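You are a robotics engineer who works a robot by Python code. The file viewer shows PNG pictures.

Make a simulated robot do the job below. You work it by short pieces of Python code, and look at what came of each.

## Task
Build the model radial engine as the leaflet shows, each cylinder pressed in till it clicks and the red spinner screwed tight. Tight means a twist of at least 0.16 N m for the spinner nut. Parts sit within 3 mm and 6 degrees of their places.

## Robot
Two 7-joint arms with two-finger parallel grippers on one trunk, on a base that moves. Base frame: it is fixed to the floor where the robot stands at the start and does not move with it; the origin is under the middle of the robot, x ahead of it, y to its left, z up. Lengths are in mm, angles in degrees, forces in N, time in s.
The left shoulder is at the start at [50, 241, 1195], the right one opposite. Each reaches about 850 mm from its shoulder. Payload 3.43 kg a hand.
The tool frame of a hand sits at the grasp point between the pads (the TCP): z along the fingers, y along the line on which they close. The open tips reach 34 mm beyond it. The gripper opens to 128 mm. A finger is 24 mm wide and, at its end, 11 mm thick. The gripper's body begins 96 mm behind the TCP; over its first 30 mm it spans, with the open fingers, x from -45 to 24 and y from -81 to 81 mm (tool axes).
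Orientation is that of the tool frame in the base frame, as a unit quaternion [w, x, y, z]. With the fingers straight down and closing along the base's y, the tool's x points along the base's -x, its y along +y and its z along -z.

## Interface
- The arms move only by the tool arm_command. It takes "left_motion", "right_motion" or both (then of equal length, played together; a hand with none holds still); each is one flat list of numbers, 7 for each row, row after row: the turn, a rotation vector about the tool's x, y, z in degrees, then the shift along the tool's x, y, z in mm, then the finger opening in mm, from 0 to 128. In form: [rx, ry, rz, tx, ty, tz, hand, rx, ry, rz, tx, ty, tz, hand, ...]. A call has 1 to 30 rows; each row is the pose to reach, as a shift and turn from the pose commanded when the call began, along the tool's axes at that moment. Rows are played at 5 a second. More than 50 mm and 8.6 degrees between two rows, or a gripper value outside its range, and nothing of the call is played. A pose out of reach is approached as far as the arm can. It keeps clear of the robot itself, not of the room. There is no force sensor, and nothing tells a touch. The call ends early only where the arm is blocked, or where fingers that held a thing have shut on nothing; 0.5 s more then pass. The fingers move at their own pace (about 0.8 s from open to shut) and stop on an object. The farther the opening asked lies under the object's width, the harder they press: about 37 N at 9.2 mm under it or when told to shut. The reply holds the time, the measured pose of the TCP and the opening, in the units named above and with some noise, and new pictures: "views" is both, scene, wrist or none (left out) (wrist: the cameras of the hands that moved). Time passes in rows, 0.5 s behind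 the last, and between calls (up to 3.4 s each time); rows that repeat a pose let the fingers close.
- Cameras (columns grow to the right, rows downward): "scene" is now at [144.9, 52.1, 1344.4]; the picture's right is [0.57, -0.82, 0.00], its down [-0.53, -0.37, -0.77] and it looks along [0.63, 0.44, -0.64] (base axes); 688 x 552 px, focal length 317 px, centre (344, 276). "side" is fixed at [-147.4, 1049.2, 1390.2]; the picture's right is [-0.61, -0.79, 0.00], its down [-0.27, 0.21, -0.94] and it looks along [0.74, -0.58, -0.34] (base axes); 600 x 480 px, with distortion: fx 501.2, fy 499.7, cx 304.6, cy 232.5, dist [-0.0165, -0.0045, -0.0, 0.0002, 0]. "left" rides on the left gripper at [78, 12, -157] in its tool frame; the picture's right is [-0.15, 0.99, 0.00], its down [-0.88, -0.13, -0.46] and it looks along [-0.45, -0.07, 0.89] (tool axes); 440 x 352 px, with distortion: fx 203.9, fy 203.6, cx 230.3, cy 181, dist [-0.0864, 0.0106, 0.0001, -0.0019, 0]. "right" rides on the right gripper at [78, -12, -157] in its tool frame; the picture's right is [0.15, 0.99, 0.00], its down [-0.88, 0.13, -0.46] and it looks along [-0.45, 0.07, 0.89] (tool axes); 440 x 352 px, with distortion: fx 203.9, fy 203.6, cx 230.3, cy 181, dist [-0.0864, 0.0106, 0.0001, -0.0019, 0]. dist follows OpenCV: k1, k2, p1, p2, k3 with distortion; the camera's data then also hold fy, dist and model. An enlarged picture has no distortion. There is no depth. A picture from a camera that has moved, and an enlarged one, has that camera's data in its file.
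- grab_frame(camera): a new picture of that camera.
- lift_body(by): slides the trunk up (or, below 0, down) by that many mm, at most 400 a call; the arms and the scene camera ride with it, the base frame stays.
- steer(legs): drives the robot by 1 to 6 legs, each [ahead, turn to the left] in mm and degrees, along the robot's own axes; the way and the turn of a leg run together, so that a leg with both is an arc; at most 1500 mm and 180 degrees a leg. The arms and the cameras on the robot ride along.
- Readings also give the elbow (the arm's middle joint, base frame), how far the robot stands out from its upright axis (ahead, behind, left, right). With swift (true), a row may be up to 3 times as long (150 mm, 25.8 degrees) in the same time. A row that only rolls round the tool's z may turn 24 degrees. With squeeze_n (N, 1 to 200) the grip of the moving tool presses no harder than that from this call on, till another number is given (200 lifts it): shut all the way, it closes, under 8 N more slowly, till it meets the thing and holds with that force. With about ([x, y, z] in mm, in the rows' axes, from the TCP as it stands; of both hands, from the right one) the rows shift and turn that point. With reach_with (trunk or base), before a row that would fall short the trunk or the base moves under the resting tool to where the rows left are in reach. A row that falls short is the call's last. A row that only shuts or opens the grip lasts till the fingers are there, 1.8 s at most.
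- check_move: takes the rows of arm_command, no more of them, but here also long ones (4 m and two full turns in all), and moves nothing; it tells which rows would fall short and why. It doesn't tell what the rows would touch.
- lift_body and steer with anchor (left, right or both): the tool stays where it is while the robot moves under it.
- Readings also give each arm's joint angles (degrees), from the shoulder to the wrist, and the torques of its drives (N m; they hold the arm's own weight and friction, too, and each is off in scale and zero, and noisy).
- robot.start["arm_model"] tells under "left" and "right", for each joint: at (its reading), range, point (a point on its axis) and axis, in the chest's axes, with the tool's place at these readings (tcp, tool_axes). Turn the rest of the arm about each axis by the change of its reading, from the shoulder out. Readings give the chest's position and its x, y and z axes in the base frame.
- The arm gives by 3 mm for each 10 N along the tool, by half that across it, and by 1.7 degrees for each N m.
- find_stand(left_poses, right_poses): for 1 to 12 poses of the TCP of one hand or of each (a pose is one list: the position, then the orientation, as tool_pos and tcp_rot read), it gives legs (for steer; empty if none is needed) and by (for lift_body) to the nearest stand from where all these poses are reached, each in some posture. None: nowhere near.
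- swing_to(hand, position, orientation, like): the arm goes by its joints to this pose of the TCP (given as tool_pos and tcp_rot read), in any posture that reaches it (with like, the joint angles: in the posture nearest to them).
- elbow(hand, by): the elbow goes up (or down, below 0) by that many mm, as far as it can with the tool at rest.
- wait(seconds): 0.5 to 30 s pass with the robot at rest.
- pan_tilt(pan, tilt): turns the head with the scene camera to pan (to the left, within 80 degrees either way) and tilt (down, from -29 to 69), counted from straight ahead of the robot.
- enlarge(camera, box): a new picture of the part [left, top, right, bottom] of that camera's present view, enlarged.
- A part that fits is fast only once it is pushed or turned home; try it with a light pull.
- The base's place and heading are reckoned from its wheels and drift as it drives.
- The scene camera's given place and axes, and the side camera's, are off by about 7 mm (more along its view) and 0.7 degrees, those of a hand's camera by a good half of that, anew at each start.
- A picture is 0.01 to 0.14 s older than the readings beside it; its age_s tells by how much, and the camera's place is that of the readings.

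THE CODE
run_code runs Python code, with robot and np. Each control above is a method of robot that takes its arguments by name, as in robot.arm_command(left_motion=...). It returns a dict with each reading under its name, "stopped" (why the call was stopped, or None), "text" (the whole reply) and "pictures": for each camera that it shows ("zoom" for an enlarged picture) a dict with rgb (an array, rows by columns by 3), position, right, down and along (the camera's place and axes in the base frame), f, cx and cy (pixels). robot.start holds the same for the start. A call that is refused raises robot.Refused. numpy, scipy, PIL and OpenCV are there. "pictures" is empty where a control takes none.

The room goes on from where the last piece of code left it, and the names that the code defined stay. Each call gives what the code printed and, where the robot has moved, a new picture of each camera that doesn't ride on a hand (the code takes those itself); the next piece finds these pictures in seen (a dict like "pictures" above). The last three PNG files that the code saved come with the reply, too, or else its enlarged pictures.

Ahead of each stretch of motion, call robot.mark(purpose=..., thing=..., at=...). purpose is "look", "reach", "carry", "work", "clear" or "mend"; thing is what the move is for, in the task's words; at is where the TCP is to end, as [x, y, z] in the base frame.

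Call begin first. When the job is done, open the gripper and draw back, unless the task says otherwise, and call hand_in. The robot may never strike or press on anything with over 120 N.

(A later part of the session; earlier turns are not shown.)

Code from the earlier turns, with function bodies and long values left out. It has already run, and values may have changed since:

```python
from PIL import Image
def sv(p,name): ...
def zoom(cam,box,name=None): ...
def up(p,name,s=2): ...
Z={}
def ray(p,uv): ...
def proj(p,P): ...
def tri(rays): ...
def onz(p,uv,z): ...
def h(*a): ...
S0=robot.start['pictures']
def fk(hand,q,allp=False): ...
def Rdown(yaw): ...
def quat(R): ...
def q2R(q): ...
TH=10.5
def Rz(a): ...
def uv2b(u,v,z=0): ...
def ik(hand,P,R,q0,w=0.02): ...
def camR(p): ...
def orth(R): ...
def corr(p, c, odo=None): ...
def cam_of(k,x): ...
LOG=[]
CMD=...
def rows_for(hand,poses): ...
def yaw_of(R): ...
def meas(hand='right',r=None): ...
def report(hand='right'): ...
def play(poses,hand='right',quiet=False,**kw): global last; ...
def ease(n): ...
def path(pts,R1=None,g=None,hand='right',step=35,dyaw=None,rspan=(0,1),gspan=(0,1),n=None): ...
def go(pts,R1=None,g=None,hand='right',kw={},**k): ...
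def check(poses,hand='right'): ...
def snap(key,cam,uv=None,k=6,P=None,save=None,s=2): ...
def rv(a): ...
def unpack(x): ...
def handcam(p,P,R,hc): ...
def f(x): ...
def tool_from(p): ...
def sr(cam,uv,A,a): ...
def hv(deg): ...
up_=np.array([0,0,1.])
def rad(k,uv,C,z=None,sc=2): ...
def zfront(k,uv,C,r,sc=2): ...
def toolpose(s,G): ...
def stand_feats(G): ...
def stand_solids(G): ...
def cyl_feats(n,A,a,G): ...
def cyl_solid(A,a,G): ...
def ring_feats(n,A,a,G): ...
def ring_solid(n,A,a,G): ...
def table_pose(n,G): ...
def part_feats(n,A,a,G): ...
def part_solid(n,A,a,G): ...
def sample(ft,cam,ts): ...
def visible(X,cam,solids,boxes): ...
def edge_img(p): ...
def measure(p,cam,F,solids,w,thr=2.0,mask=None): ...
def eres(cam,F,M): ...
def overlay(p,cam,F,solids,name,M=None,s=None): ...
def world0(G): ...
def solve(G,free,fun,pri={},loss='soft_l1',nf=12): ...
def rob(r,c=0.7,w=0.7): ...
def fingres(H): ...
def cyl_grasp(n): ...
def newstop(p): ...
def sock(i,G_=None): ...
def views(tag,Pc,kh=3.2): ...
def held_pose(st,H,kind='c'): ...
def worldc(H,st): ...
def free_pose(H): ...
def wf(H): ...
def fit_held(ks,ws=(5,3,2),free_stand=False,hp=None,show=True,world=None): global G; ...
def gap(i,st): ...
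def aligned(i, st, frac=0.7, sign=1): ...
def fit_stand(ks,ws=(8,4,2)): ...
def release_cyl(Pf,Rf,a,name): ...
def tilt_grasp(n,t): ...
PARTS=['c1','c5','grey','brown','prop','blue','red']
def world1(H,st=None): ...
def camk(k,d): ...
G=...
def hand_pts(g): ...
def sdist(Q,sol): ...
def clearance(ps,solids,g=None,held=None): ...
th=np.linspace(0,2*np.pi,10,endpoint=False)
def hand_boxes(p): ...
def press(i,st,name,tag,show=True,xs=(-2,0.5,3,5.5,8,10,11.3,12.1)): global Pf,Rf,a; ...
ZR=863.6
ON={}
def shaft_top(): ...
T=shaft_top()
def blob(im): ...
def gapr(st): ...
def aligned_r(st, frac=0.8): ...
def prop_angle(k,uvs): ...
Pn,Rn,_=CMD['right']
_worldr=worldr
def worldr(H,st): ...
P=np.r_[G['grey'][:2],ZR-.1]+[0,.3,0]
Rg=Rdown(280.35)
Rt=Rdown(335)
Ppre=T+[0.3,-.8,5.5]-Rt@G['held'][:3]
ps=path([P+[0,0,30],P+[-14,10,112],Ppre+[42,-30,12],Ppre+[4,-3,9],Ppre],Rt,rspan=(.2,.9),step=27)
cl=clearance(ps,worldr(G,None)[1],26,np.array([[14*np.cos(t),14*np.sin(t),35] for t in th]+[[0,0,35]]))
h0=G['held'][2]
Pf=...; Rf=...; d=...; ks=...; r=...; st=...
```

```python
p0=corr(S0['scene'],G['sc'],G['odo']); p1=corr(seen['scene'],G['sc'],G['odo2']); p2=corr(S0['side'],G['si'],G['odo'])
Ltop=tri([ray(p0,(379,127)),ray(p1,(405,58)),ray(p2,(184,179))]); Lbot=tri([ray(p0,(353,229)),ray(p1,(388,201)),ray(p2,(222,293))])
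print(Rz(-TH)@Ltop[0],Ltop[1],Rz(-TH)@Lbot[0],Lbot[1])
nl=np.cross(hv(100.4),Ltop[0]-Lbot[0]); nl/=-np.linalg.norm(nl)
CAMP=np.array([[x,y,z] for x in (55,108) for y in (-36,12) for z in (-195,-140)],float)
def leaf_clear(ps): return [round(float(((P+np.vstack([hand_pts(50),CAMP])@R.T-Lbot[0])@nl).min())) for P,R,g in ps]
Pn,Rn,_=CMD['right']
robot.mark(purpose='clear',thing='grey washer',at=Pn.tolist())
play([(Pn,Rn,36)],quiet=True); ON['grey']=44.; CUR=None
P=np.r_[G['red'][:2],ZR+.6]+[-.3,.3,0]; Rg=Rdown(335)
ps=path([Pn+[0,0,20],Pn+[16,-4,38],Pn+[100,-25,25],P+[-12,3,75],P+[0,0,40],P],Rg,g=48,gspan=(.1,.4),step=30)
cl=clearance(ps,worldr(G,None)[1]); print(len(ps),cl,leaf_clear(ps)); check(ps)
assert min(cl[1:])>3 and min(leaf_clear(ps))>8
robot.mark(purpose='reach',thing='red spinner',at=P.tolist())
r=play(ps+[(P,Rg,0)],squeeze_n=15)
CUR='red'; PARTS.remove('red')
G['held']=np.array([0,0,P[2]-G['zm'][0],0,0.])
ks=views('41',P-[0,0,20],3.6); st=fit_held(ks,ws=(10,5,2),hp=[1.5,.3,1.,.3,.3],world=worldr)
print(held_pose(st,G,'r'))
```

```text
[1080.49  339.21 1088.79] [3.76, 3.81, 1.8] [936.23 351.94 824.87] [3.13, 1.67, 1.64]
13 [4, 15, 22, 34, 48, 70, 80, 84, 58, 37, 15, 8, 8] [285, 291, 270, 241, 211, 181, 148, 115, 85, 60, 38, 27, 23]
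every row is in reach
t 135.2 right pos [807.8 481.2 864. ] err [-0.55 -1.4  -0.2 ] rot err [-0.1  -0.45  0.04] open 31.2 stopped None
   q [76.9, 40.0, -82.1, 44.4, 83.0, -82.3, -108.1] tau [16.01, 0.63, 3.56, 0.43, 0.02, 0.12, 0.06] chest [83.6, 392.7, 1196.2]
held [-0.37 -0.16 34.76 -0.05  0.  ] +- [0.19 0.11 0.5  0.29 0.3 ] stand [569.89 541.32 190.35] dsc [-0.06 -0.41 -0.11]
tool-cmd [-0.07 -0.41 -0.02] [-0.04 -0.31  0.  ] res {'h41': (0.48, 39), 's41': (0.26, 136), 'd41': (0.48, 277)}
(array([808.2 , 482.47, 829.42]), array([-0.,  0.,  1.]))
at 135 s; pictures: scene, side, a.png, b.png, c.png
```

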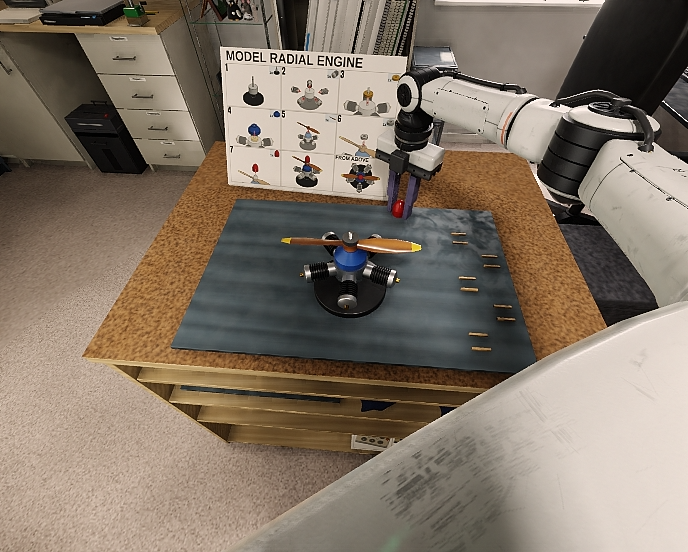

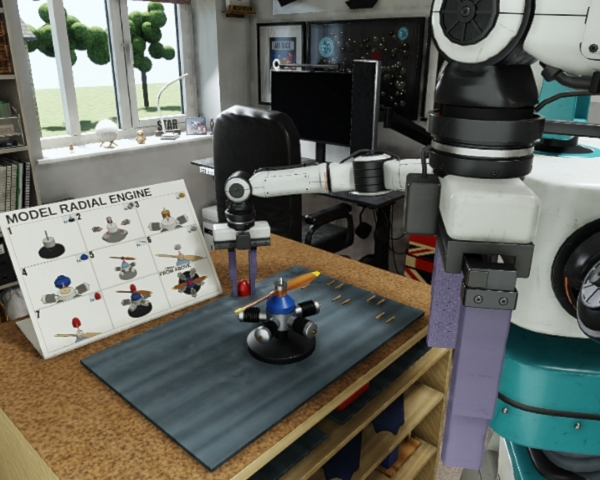

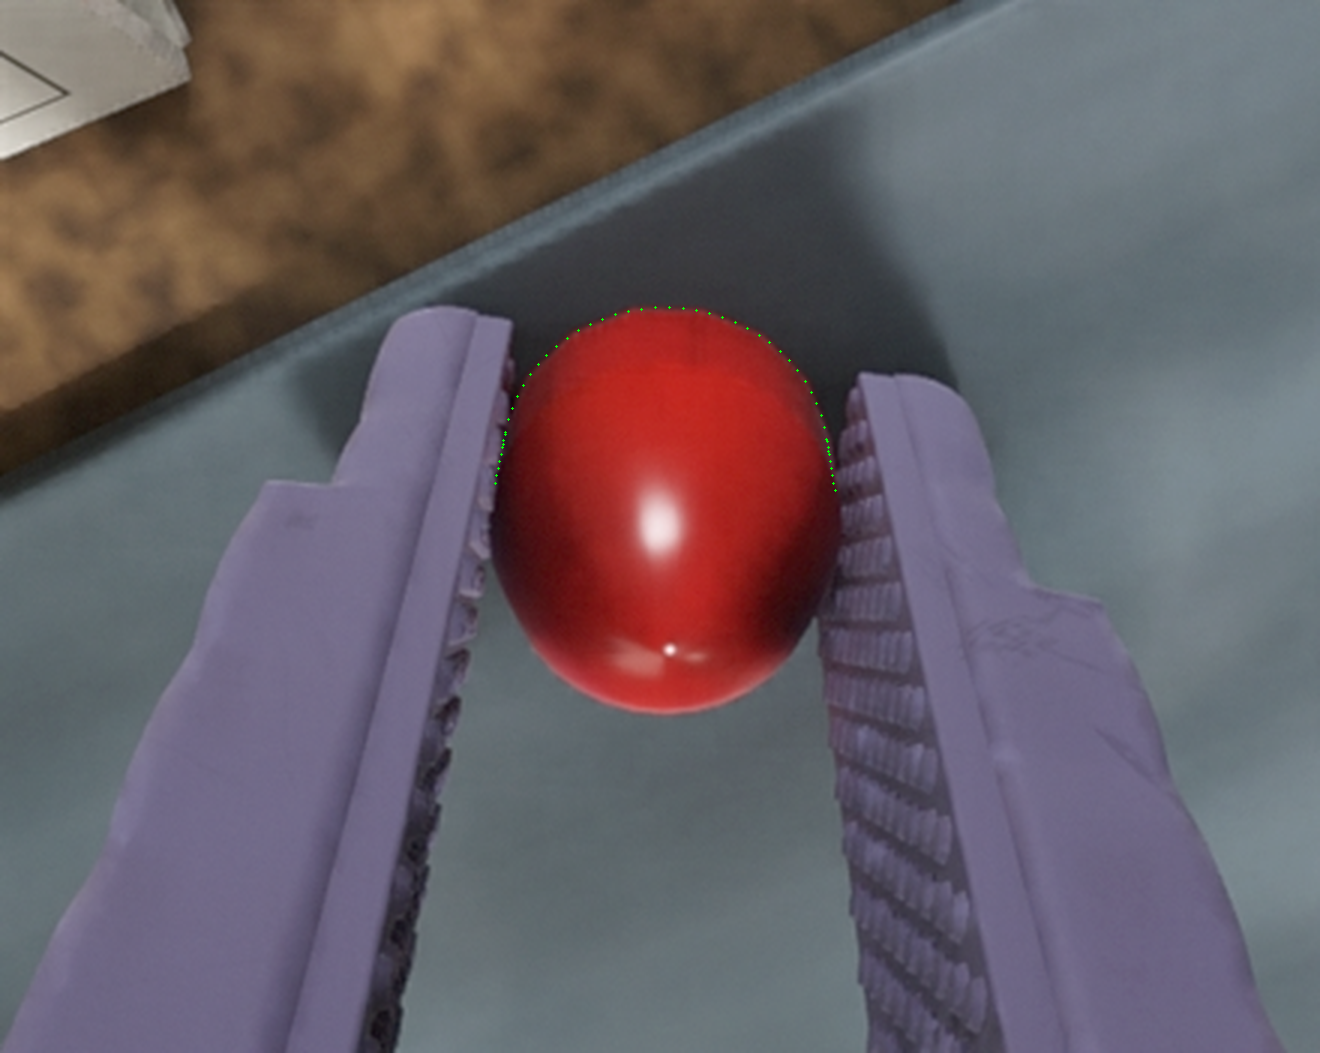

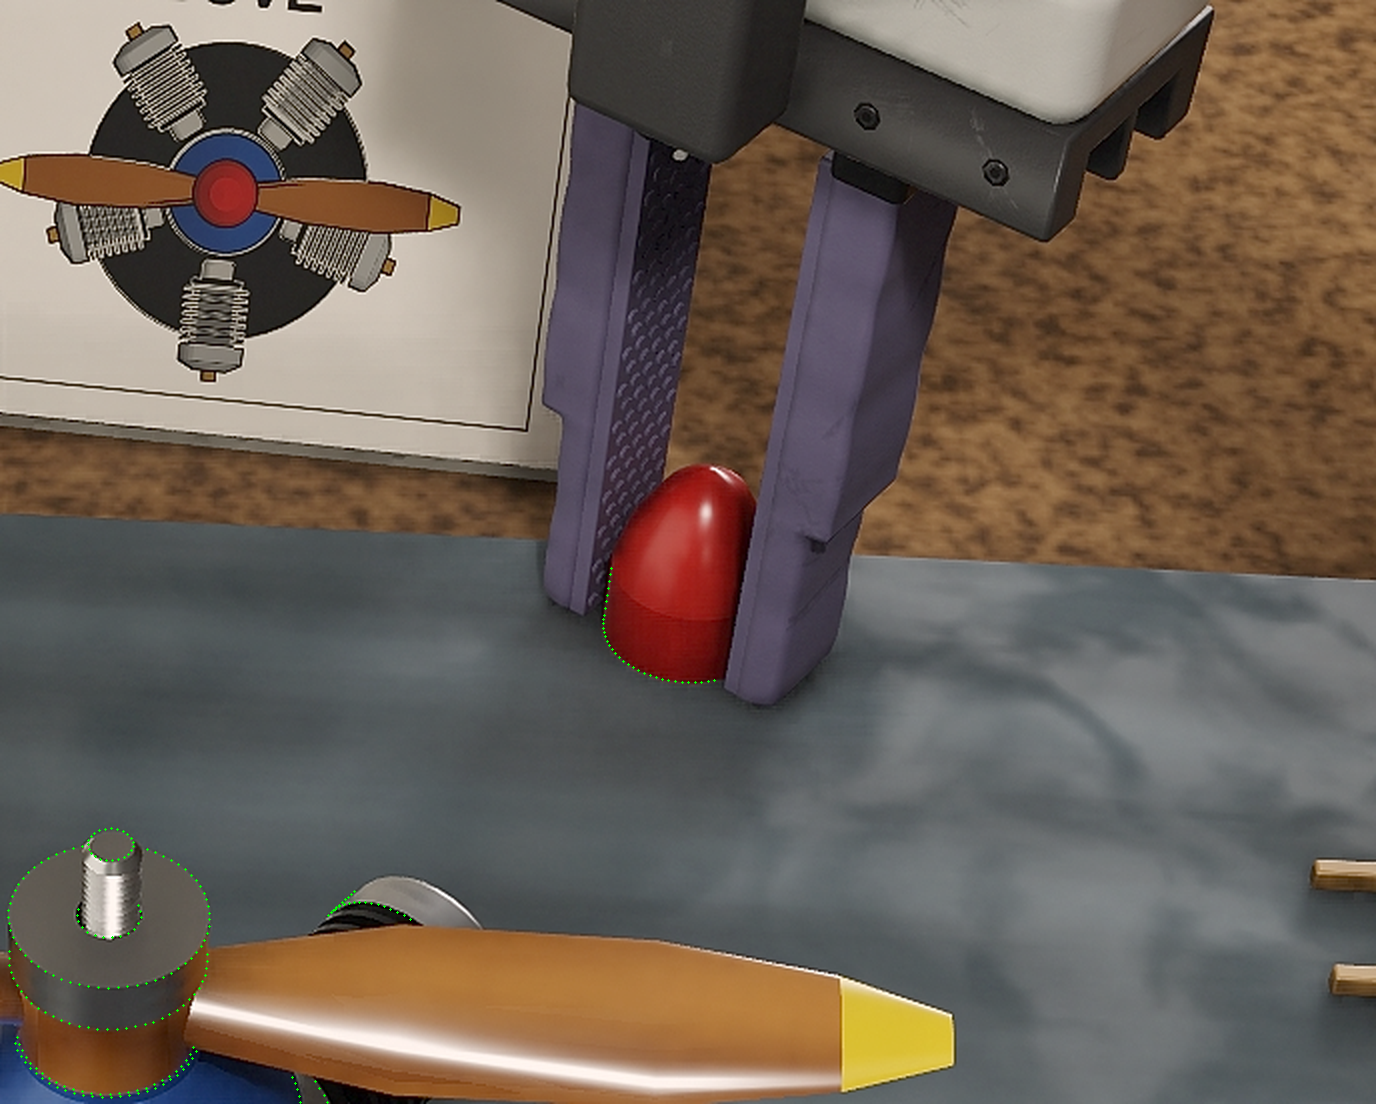

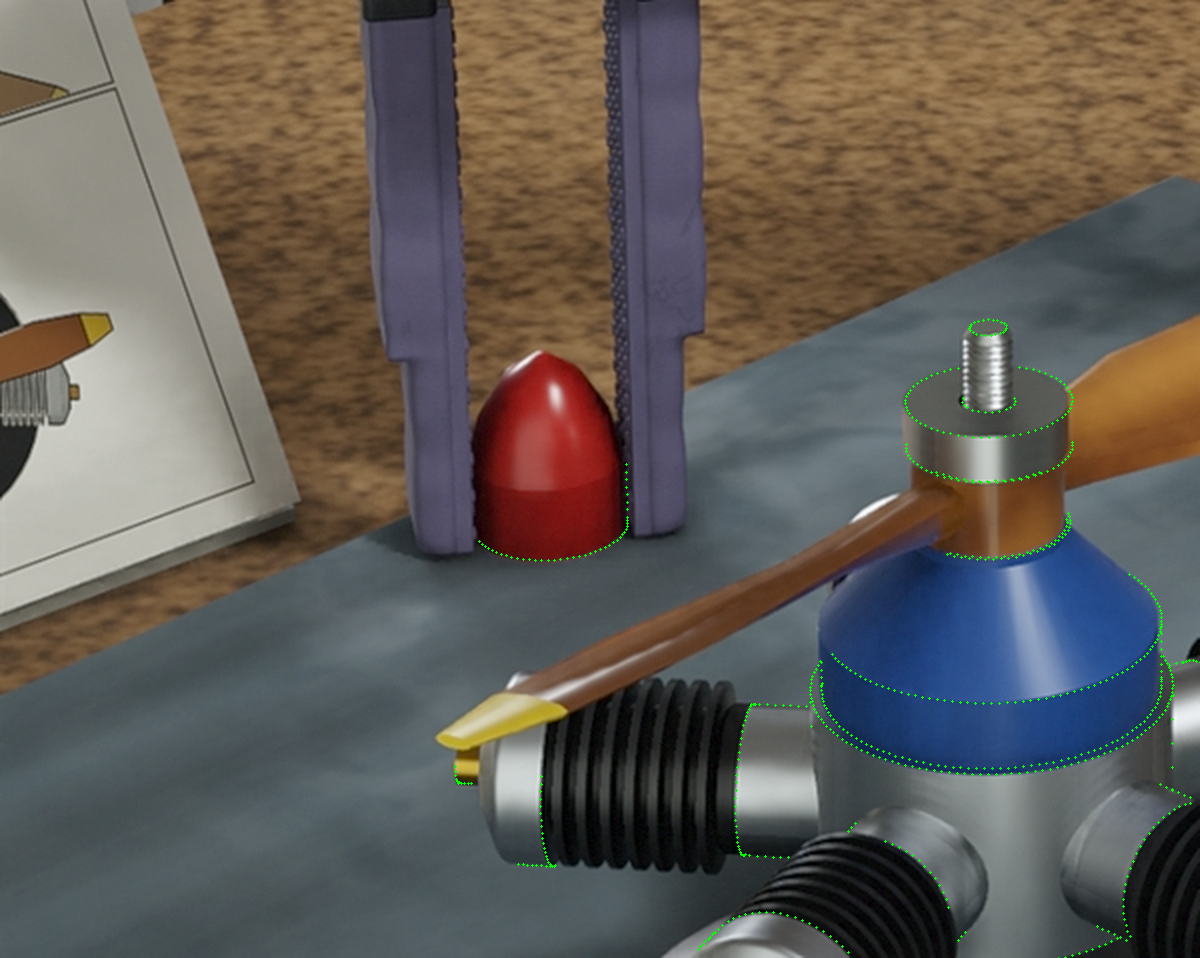

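```python
Y0=435.
Rt=Rdown(Y0); Ppre=T+[0.4,-.7,5.5]-Rt@G['held'][:3]
ps=path([P+[-2,0,25],P+[-55,14,100],Ppre+[55,-14,12],Ppre+[5,-1,9],Ppre],Rt,rspan=(.12,.95),step=27)
cl=clearance(ps,worldr(G,None)[1],31,np.array([[16*np.cos(t),16*np.sin(t),35] for t in th]+[[0,0,35]])); print(len(ps),cl,leaf_clear(ps)); assert min(cl[:-1])>8 and min(leaf_clear(ps))>10
robot.mark(purpose='carry',thing='red spinner',at=(Ppre-[0,0,10]).tolist())
r=play(ps)
if not r['stopped']:
    print(r['text'].split('right_elbow')[1][:120])
    ks=views('42',T,3.0); st=fit_held(ks,ws=(8,4,2),hp=[.3,.2,.5,.3,.3],world=worldr); gapr(st)
```

```text
17 [125, 130, 133, 123, 108, 96, 87, 77, 72, 71, 64, 48, 34, 20, 16, 11, 5] [25, 34, 49, 71, 95, 119, 142, 160, 178, 196, 214, 231, 247, 264, 280, 287, 287]
t 139.0 right pos [ 569.9  540.3 1018.1] err [-0.64 -0.64 -0.77] rot err [-0.2  -0.3   0.05] open 31.2 stopped None
   q [91.9, 46.8, -81.3, 102.7, 93.3, -99.7, -156.1] tau [12.77, -1.73, 5.95, -0.64, 0.08, 0.19, 0.08] chest [85.1, 391.9, 1192.9]
: [595.6, 246.3, 1204.4]
right joints allow a turn about the tool's z of: [330.0, -10.0]
trunk travel left (down, up): [
held [-0.48 -0.01 35.06 -0.03  0.05] +- [0.13 0.13 0.3  0.3  0.29] stand [569.89 541.32 190.35] dsc [ 0.02 -0.1  -0.12]
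tool-cmd [-0.6   0.34 -0.33] [ 0.01 -0.21  0.07] res {'h42': (0.48, 272), 's42': (0.54, 297), 'd42': (0.49, 264)}
bottom centre from shaft tip [ 0.05 -0.5   4.87] tilt [-0.26 -0.05]
at 139 s; pictures: scene, side, a.png, b.png, c.png
```

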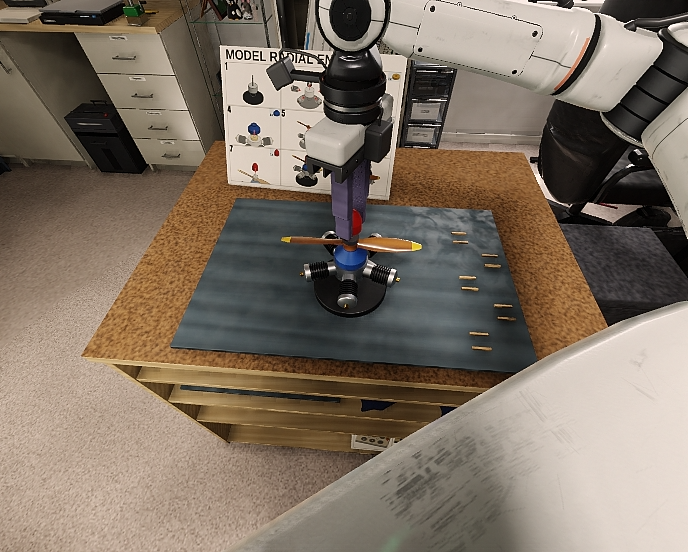

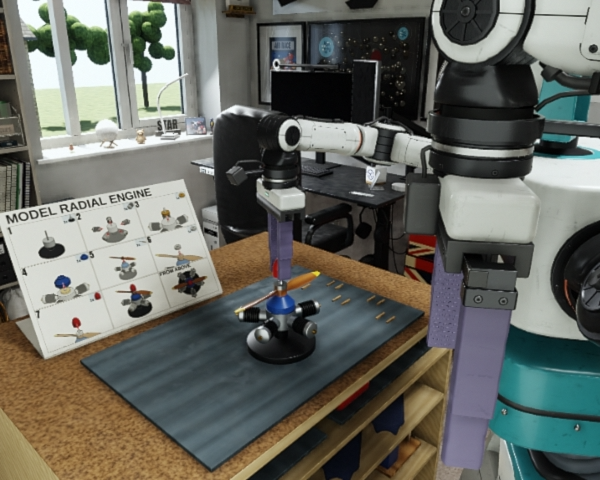

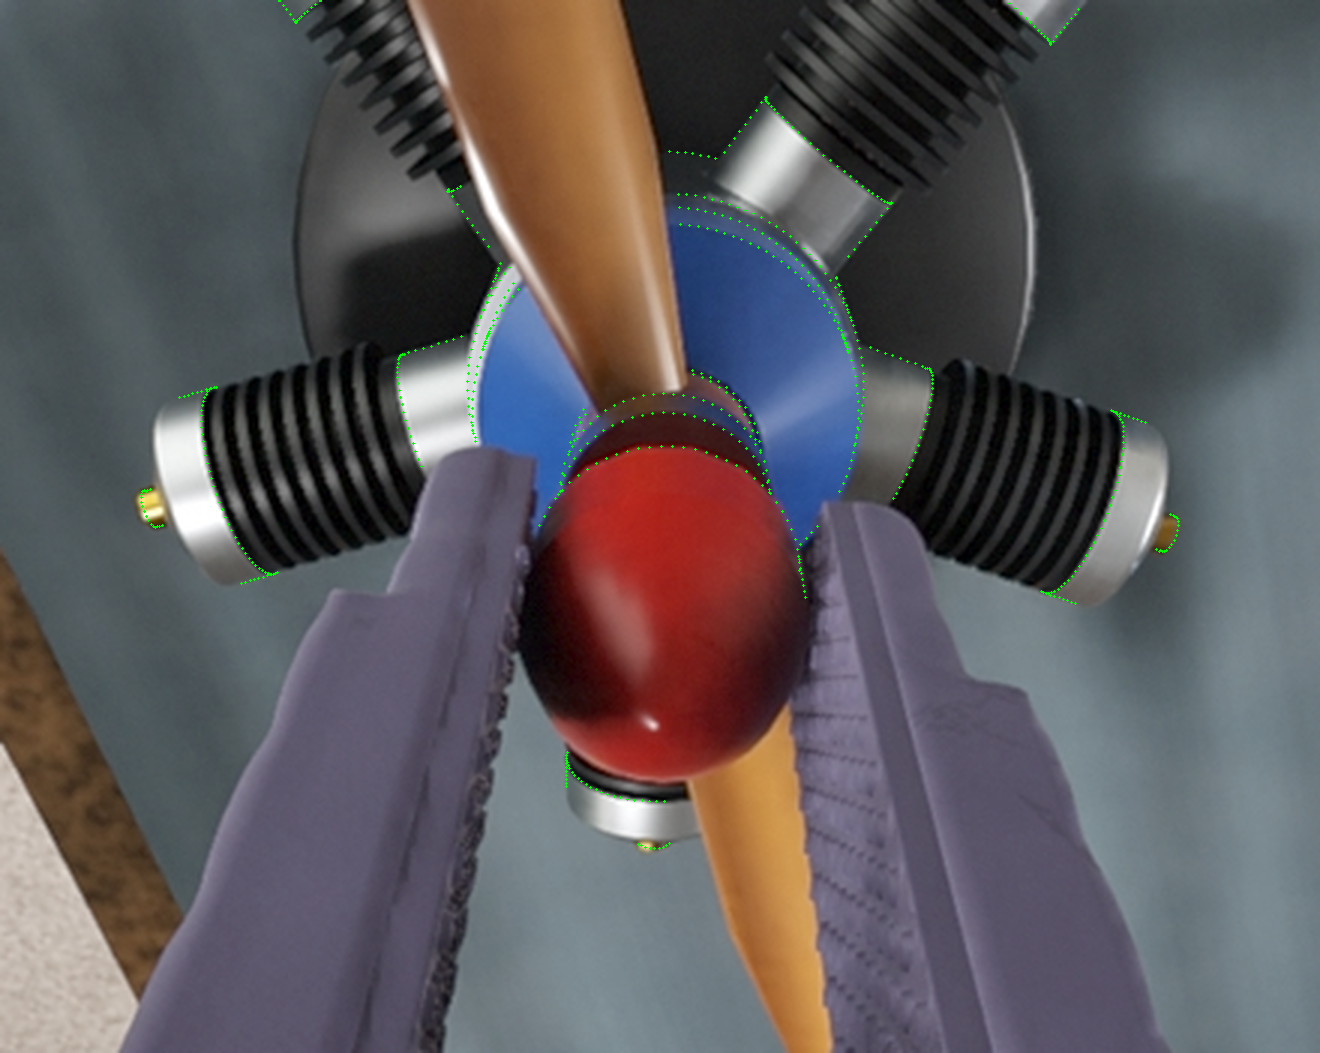

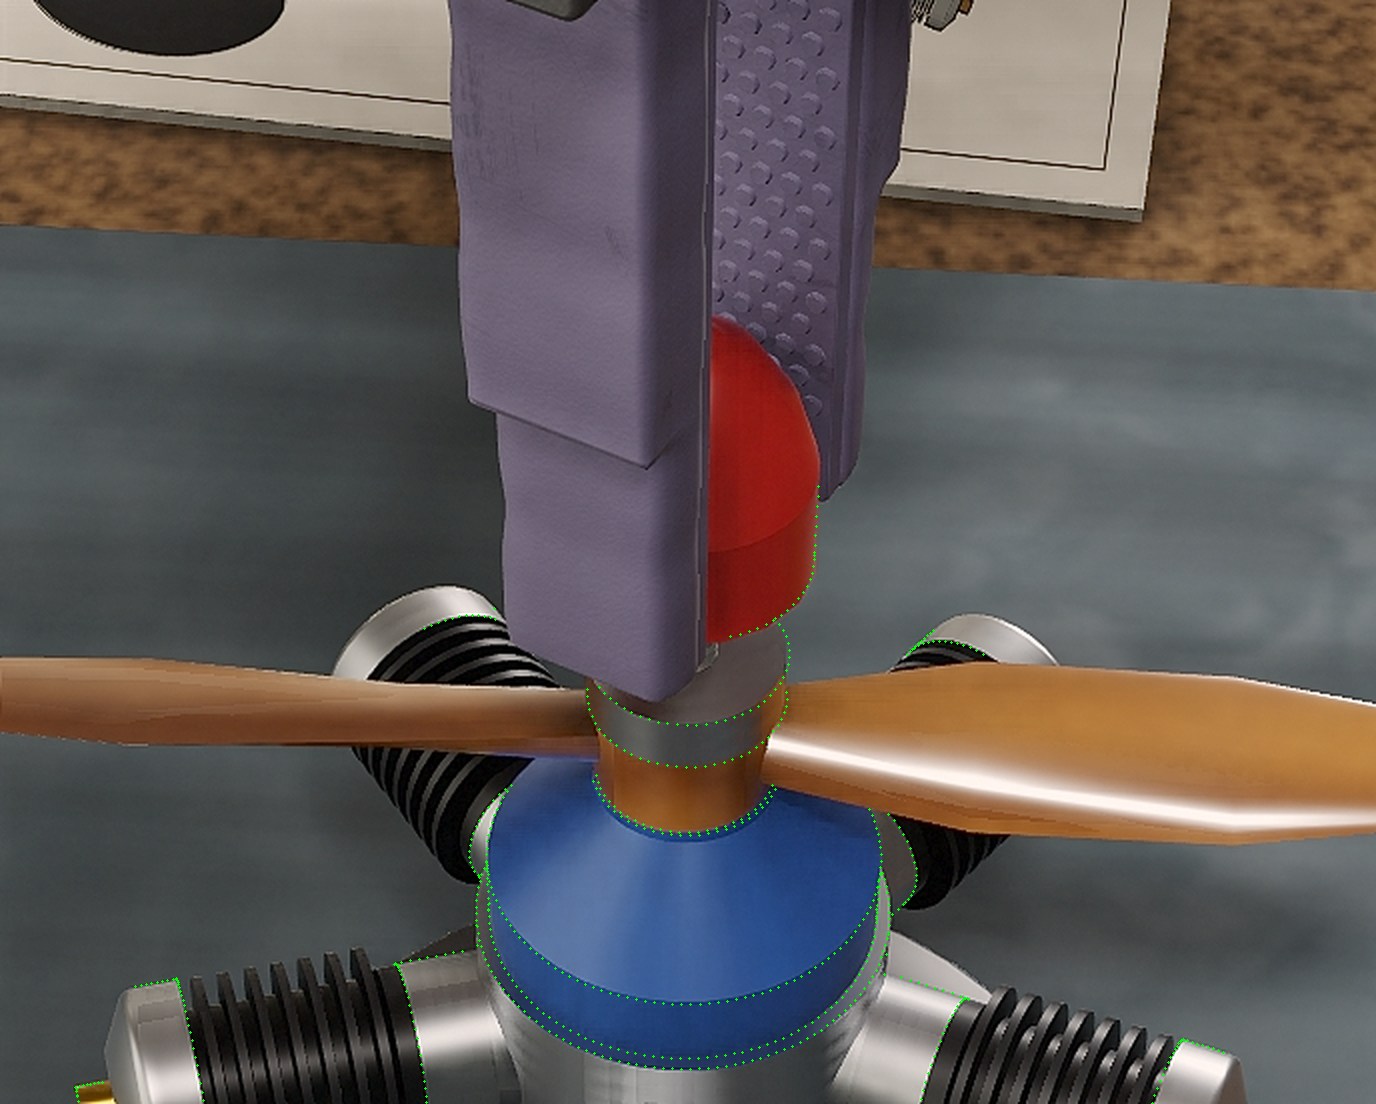

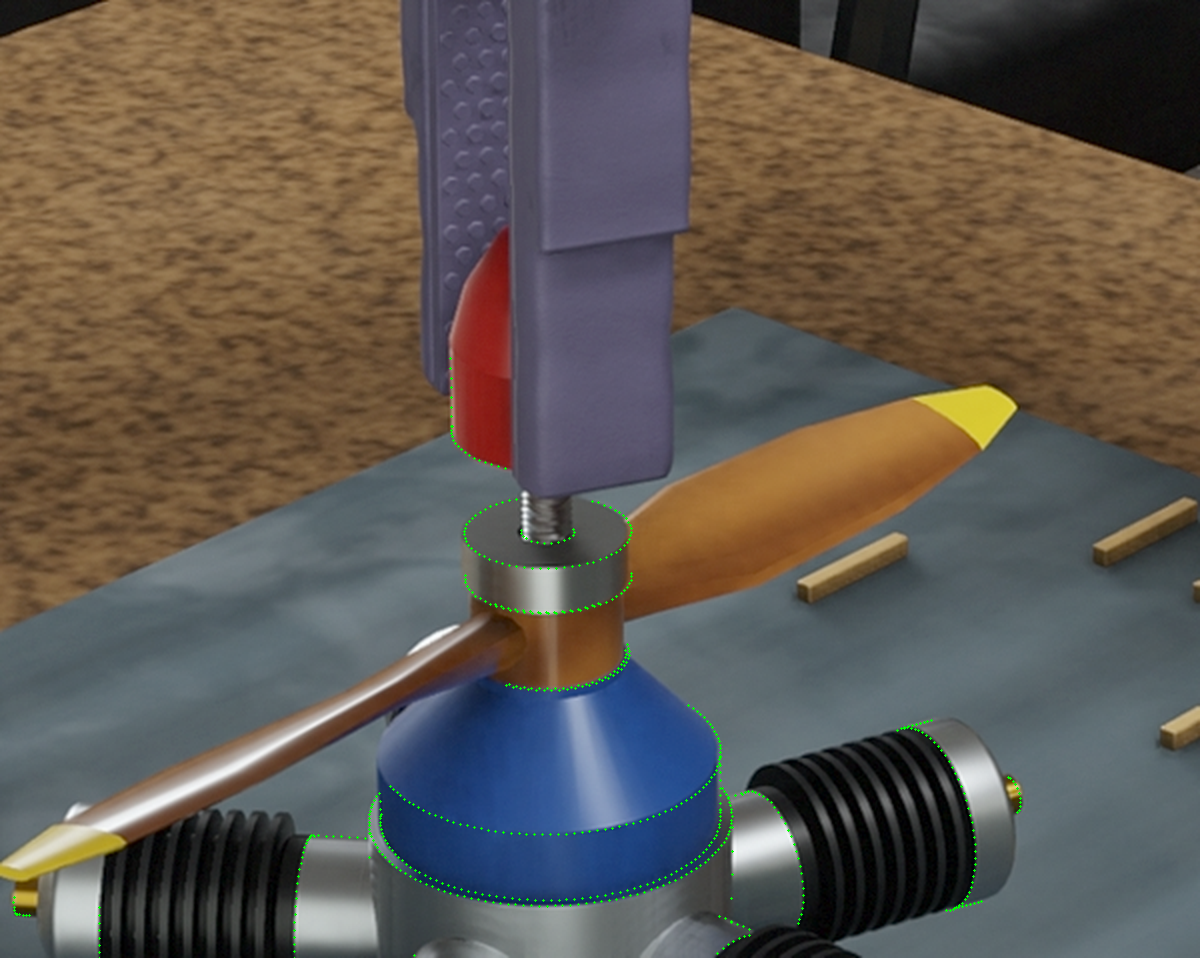

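```python
Pf,Rf=aligned_r(st,.5)
def look_red(tag,show=False):
    global st
    ks=views(tag,T-[0,0,5],3.0); st=fit_held(ks,ws=(8,4,2),hp=[.3,.2,.7,.3,.3],world=worldr,show=show); return gapr(st)
for n,xs in enumerate([(-2.5,0,1.5,3),(4.5,6),(7.5,9),(10.5,12)]):
    r=play([(Pf-up_*x,Rf,0) for x in xs]); d=look_red('43_%d'%n,True); XC=xs[-1]
    print('asked',-XC,'is',round(d[2],2))
    if r['stopped'] or d[2]+XC>0.8: break
```

```text
t 140.0 right pos [ 569.8  540.9 1009.2] err [-0.77 -0.55 -1.8 ] rot err [-0.18 -0.43  0.05] open 31.2 stopped None
   q [91.0, 46.8, -81.6, 102.8, 92.5, -98.9, -156.0] tau [13.06, -1.69, 5.77, -0.31, 0.03, 0.16, 0.07] chest [85.0, 391.8, 1192.9]
held [-0.65 -0.06 35.22 -0.04  0.06] +- [0.13 0.13 0.31 0.29 0.29] stand [569.89 541.32 190.35] dsc [ 0.04 -0.   -0.15]
tool-cmd [-0.91  0.67 -0.52] [ 0.01 -0.29  0.03] res {'h43_0': (0.45, 264), 's43_0': (0.51, 294), 'd43_0': (0.48, 255)}
bottom centre from shaft tip [-0.35  0.18 -3.36] tilt [-0.21 -0.04]
asked -3 is -3.36
t 140.9 right pos [ 569.7  540.3 1009. ] err [-0.87 -1.15  1.  ] rot err [-0.18 -0.43  0.05] open 31.2 stopped None
   q [90.7, 46.8, -81.7, 102.9, 92.2, -98.6, -156.1] tau [13.03, -0.99, 6.11, -0.6, 0.04, 0.14, 0.04] chest [85.1, 391.8, 1192.9]
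held [-0.74 -0.04 35.51 -0.04  0.03] +- [0.13 0.12 0.31 0.3  0.29] stand [569.89 541.32 190.35] dsc [-0.   -0.01 -0.18]
tool-cmd [-0.63  0.81 -0.1 ] [ 0.03 -0.32  0.02] res {'h43_1': (0.42, 254), 's43_1': (0.53, 285), 'd43_1': (0.48, 247)}
bottom centre from shaft tip [-0.06  0.24 -6.22] tilt [-0.24 -0.03]
asked -6 is -6.22
t 141.5 right pos [ 569.6  540.5 1006.1] err [-0.97 -0.95  1.1 ] rot err [-0.18 -0.43  0.05] open 31.2 stopped None
   q [90.5, 46.8, -81.8, 102.8, 92.1, -98.5, -156.2] tau [12.33, -2.06, 5.24, -0.88, 0.08, 0.39, 0.02] chest [84.7, 391.6, 1193.0]
held [-0.74 -0.04 35.45 -0.03  0.03] +- [0.13 0.12 0.31 0.29 0.29] stand [569.89 541.32 190.35] dsc [ 0.01  0.   -0.15]
tool-cmd [-0.39  0.46  1.23] [-0.   -0.28  0.02] res {'h43_2': (0.33, 249), 's43_2': (0.55, 284), 'd43_2': (0.27, 241)}
bottom centre from shaft tip [ 0.16 -0.14 -7.84] tilt [-0.19  0.01]
asked -9 is -7.84
at 142 s; pictures: scene, side, a.png, b.png, c.png
```

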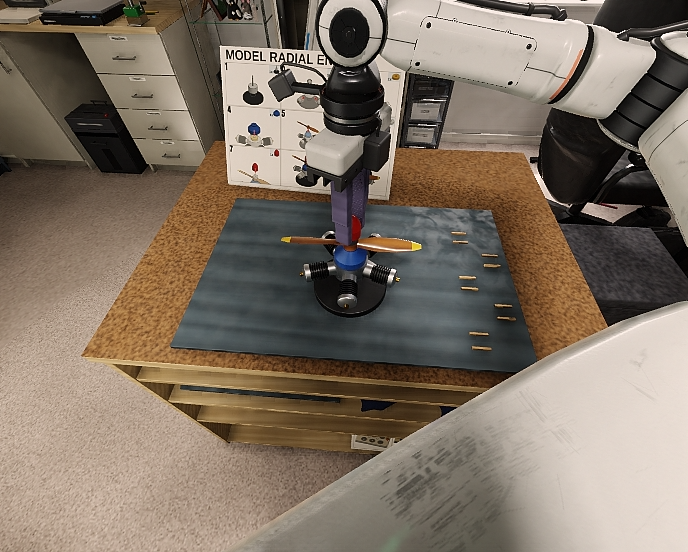

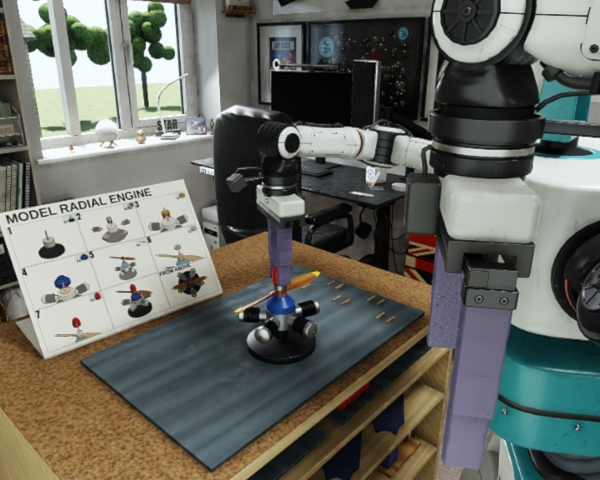

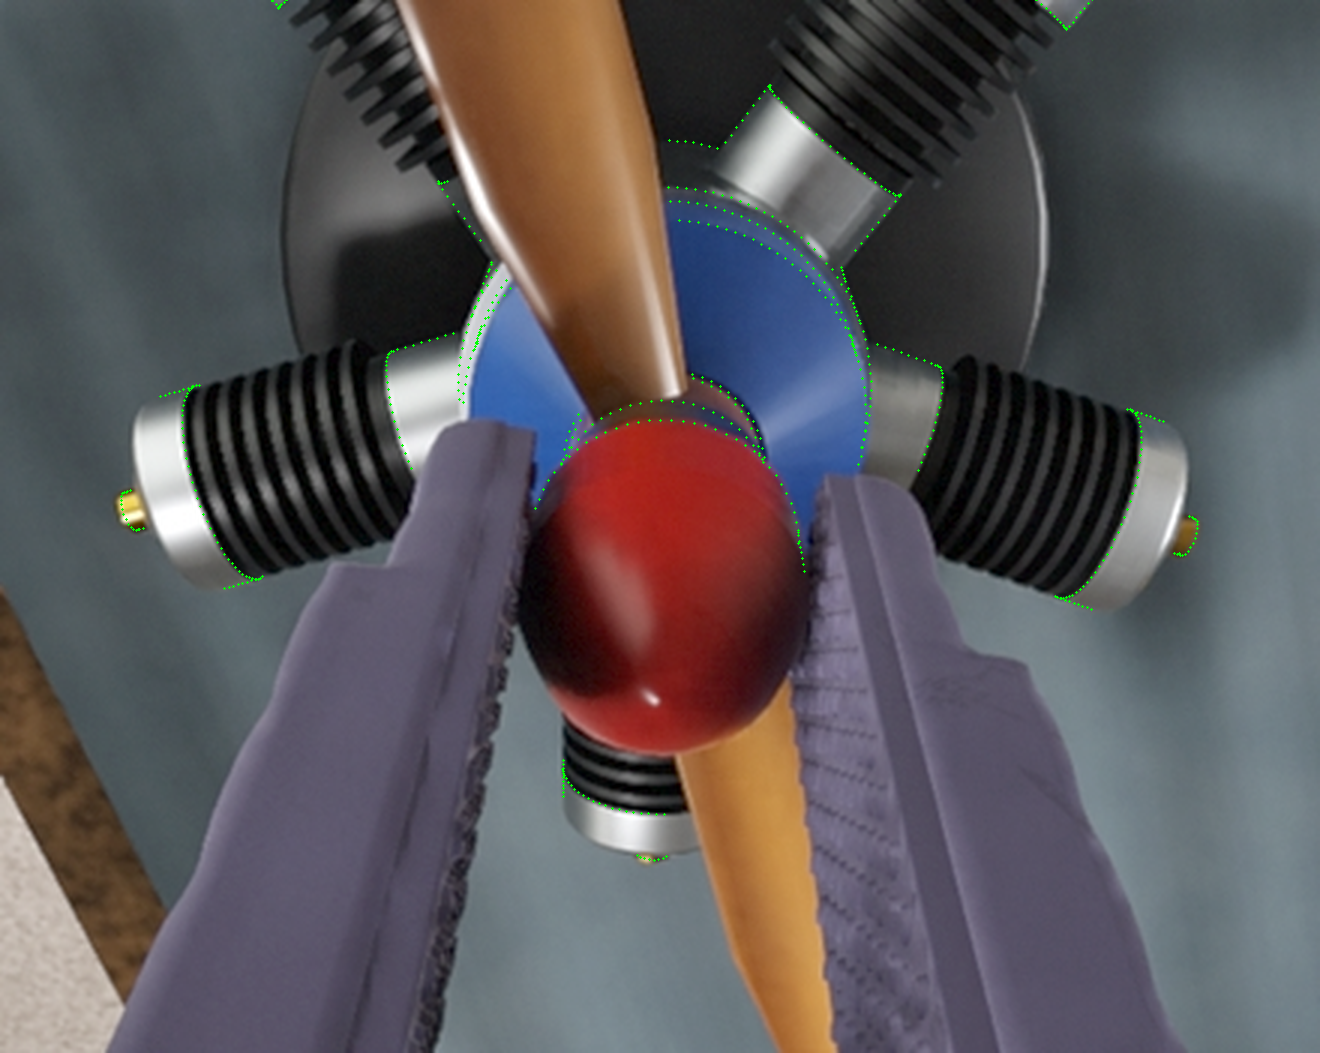

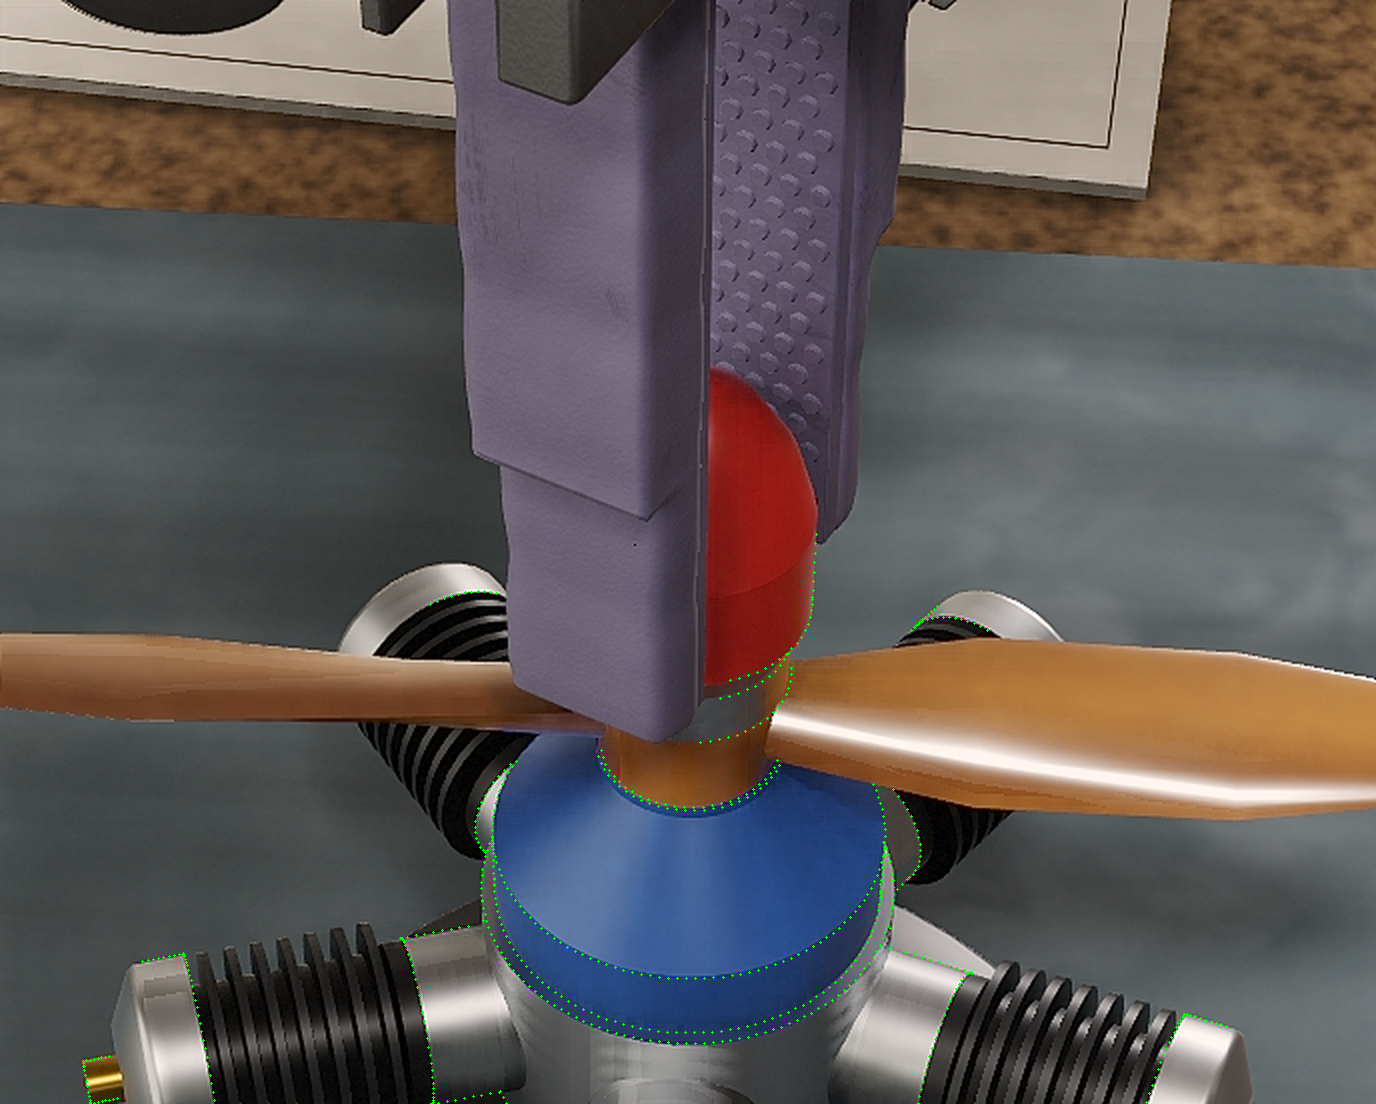

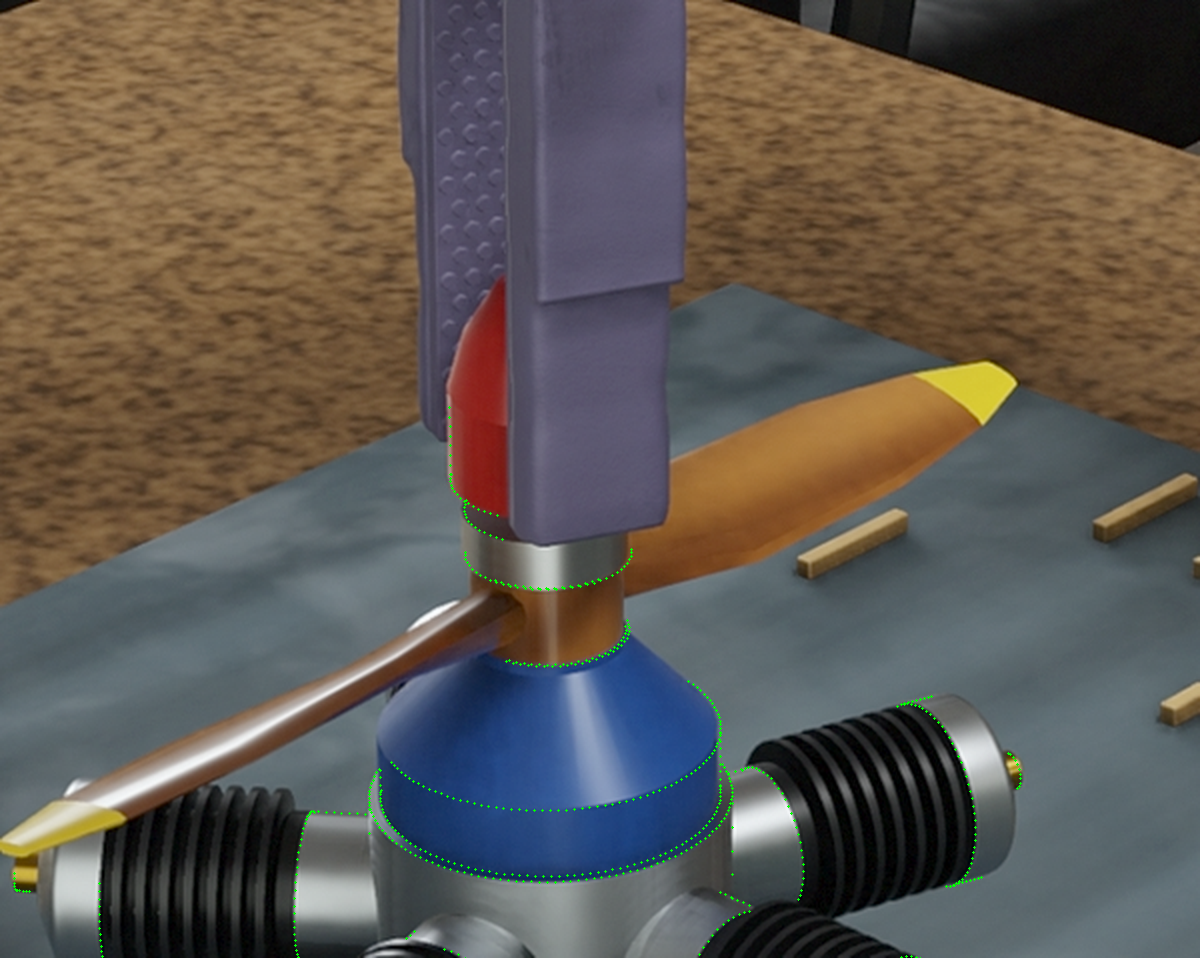

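```python
for h_,c_,r_ in LOG[-14:]:
    print(c_[0], round(yaw_of(c_[1]),1), r_['right_tool_pos'], r_['right_joint angles'][-1], r_['right_joint torques'])
print(G['held'])
print(robot.start['arm_model']['right'])
```

```text
[ 569.84  540.58 1020.16] 280.4 [569.5, 539.6, 1018.3] -1.6 [12.97, -0.62, 5.78, -0.08, 0.04, 0.18, 0.11]
[ 569.86  540.39 1009.52] 280.3 [569.9, 538.8, 1008.3] -1.4 [12.96, -0.44, 5.97, 0.11, 0.04, 0.13, 0.01]
[570.51 540.53 979.88] 280.3 [569.0, 540.4, 979.4] -1.7 [12.04, -0.38, 5.67, -0.05, -0.02, 0.17, 0.08]
[570.51 540.53 979.88] 280.3 [569.0, 540.3, 979.3] -1.7 [12.91, -0.65, 5.66, 0.05, 0.04, 0.06, 0.05]
[697.92 448.46 863.5 ] 280.4 [697.1, 446.9, 863.2] -29.3 [11.97, 1.1, 5.7, 0.26, 0.08, 0.06, 0.04]
[ 570.27  540.48 1018.72] 335.0 [570.3, 539.2, 1017.3] -56.1 [12.63, -0.53, 6.15, -0.2, 0.06, 0.12, 0.06]
[ 570.84  540.32 1008.64] 335.0 [570.8, 539.7, 1006.6] -56.4 [13.14, -1.11, 5.6, -0.32, 0.03, 0.1, 0.03]
[570.31 540.65 993.14] 335.0 [569.7, 539.4, 992.5] -56.4 [12.89, -0.35, 5.78, -0.14, 0.09, 0.18, 0.05]
[570.31 540.65 993.14] 335.0 [569.7, 539.4, 992.4] -56.4 [13.16, -0.95, 5.93, -0.26, 0.04, 0.06, 0.06]
[808.35 482.6  864.2 ] 335.0 [807.8, 481.2, 864.0] -108.1 [16.01, 0.63, 3.56, 0.43, 0.02, 0.12, 0.06]
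[ 570.54  540.94 1018.87] 75.0 [569.9, 540.3, 1018.1] -156.1 [12.77, -1.73, 5.95, -0.64, 0.08, 0.19, 0.08]
[ 570.57  541.45 1011.  ] 75.0 [569.8, 540.9, 1009.2] -156.0 [13.06, -1.69, 5.77, -0.31, 0.03, 0.16, 0.07]
[ 570.57  541.45 1008.  ] 75.0 [569.7, 540.3, 1009.0] -156.1 [13.03, -0.99, 6.11, -0.6, 0.04, 0.14, 0.04]
[ 570.57  541.45 1005.  ] 75.0 [569.6, 540.5, 1006.1] -156.2 [12.33, -2.06, 5.24, -0.88, 0.08, 0.39, 0.02]
[-0.74 -0.04 35.45 -0.03  0.03]
{'at': [111.19, 4.95, -70.51, 83.9, 110.34, -112.13, 86.65], 'range': [[-66.0, 170.0], [-23.0, 147.0], [-147.0, 147.0], [2.0, 144.0], [-164.0, 164.0], [-115.0, 115.0], [-172.0, 172.0]], 'point': [[50.0, -176.8, 0.0], [50.0, -241.2, 0.0], [136.4, -249.2, 33.5], [337.1, -249.1, 118.5], [360.8, -164.1, 161.1], [371.9, 24.6, 237.9], [371.9, 24.6, 182.9]], 'axis': [[0.0, -1.0, 0.0], [0.3615, 0.0, -0.9324], [0.9289, -0.0863, 0.3602], [-0.3677, -0.3323, 0.8685], [0.0541, 0.9247, 0.3768], [0.9983, -0.0585, 0.0], [0.0, 0.0, -1.0]], 'slides': [False, False, False, False, False, False, False], 'tcp': [371.9, 24.6, 1.9], 'tool_axes': [[-1.0, 0.0001, 0.0], [0.0001, 1.0, 0.0], [0.0, 0.0, -1.0]]}
at 142 s; pictures: none, as the robot has not moved
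```

```python
d=look_red('rs0',show=True)
```

```text
held [-0.75 -0.04 35.43 -0.02  0.03] +- [0.13 0.12 0.31 0.29 0.29] stand [569.89 541.32 190.35] dsc [ 0.01  0.   -0.15]
tool-cmd [-0.39  0.46  1.22] [-0.01 -0.28  0.02] res {'hrs0': (0.33, 250), 'srs0': (0.57, 285), 'drs0': (0.47, 242)}
bottom centre from shaft tip [ 0.16 -0.14 -7.83] tilt [-0.18  0.01]
at 142 s; pictures: a.png, b.png, c.png
```

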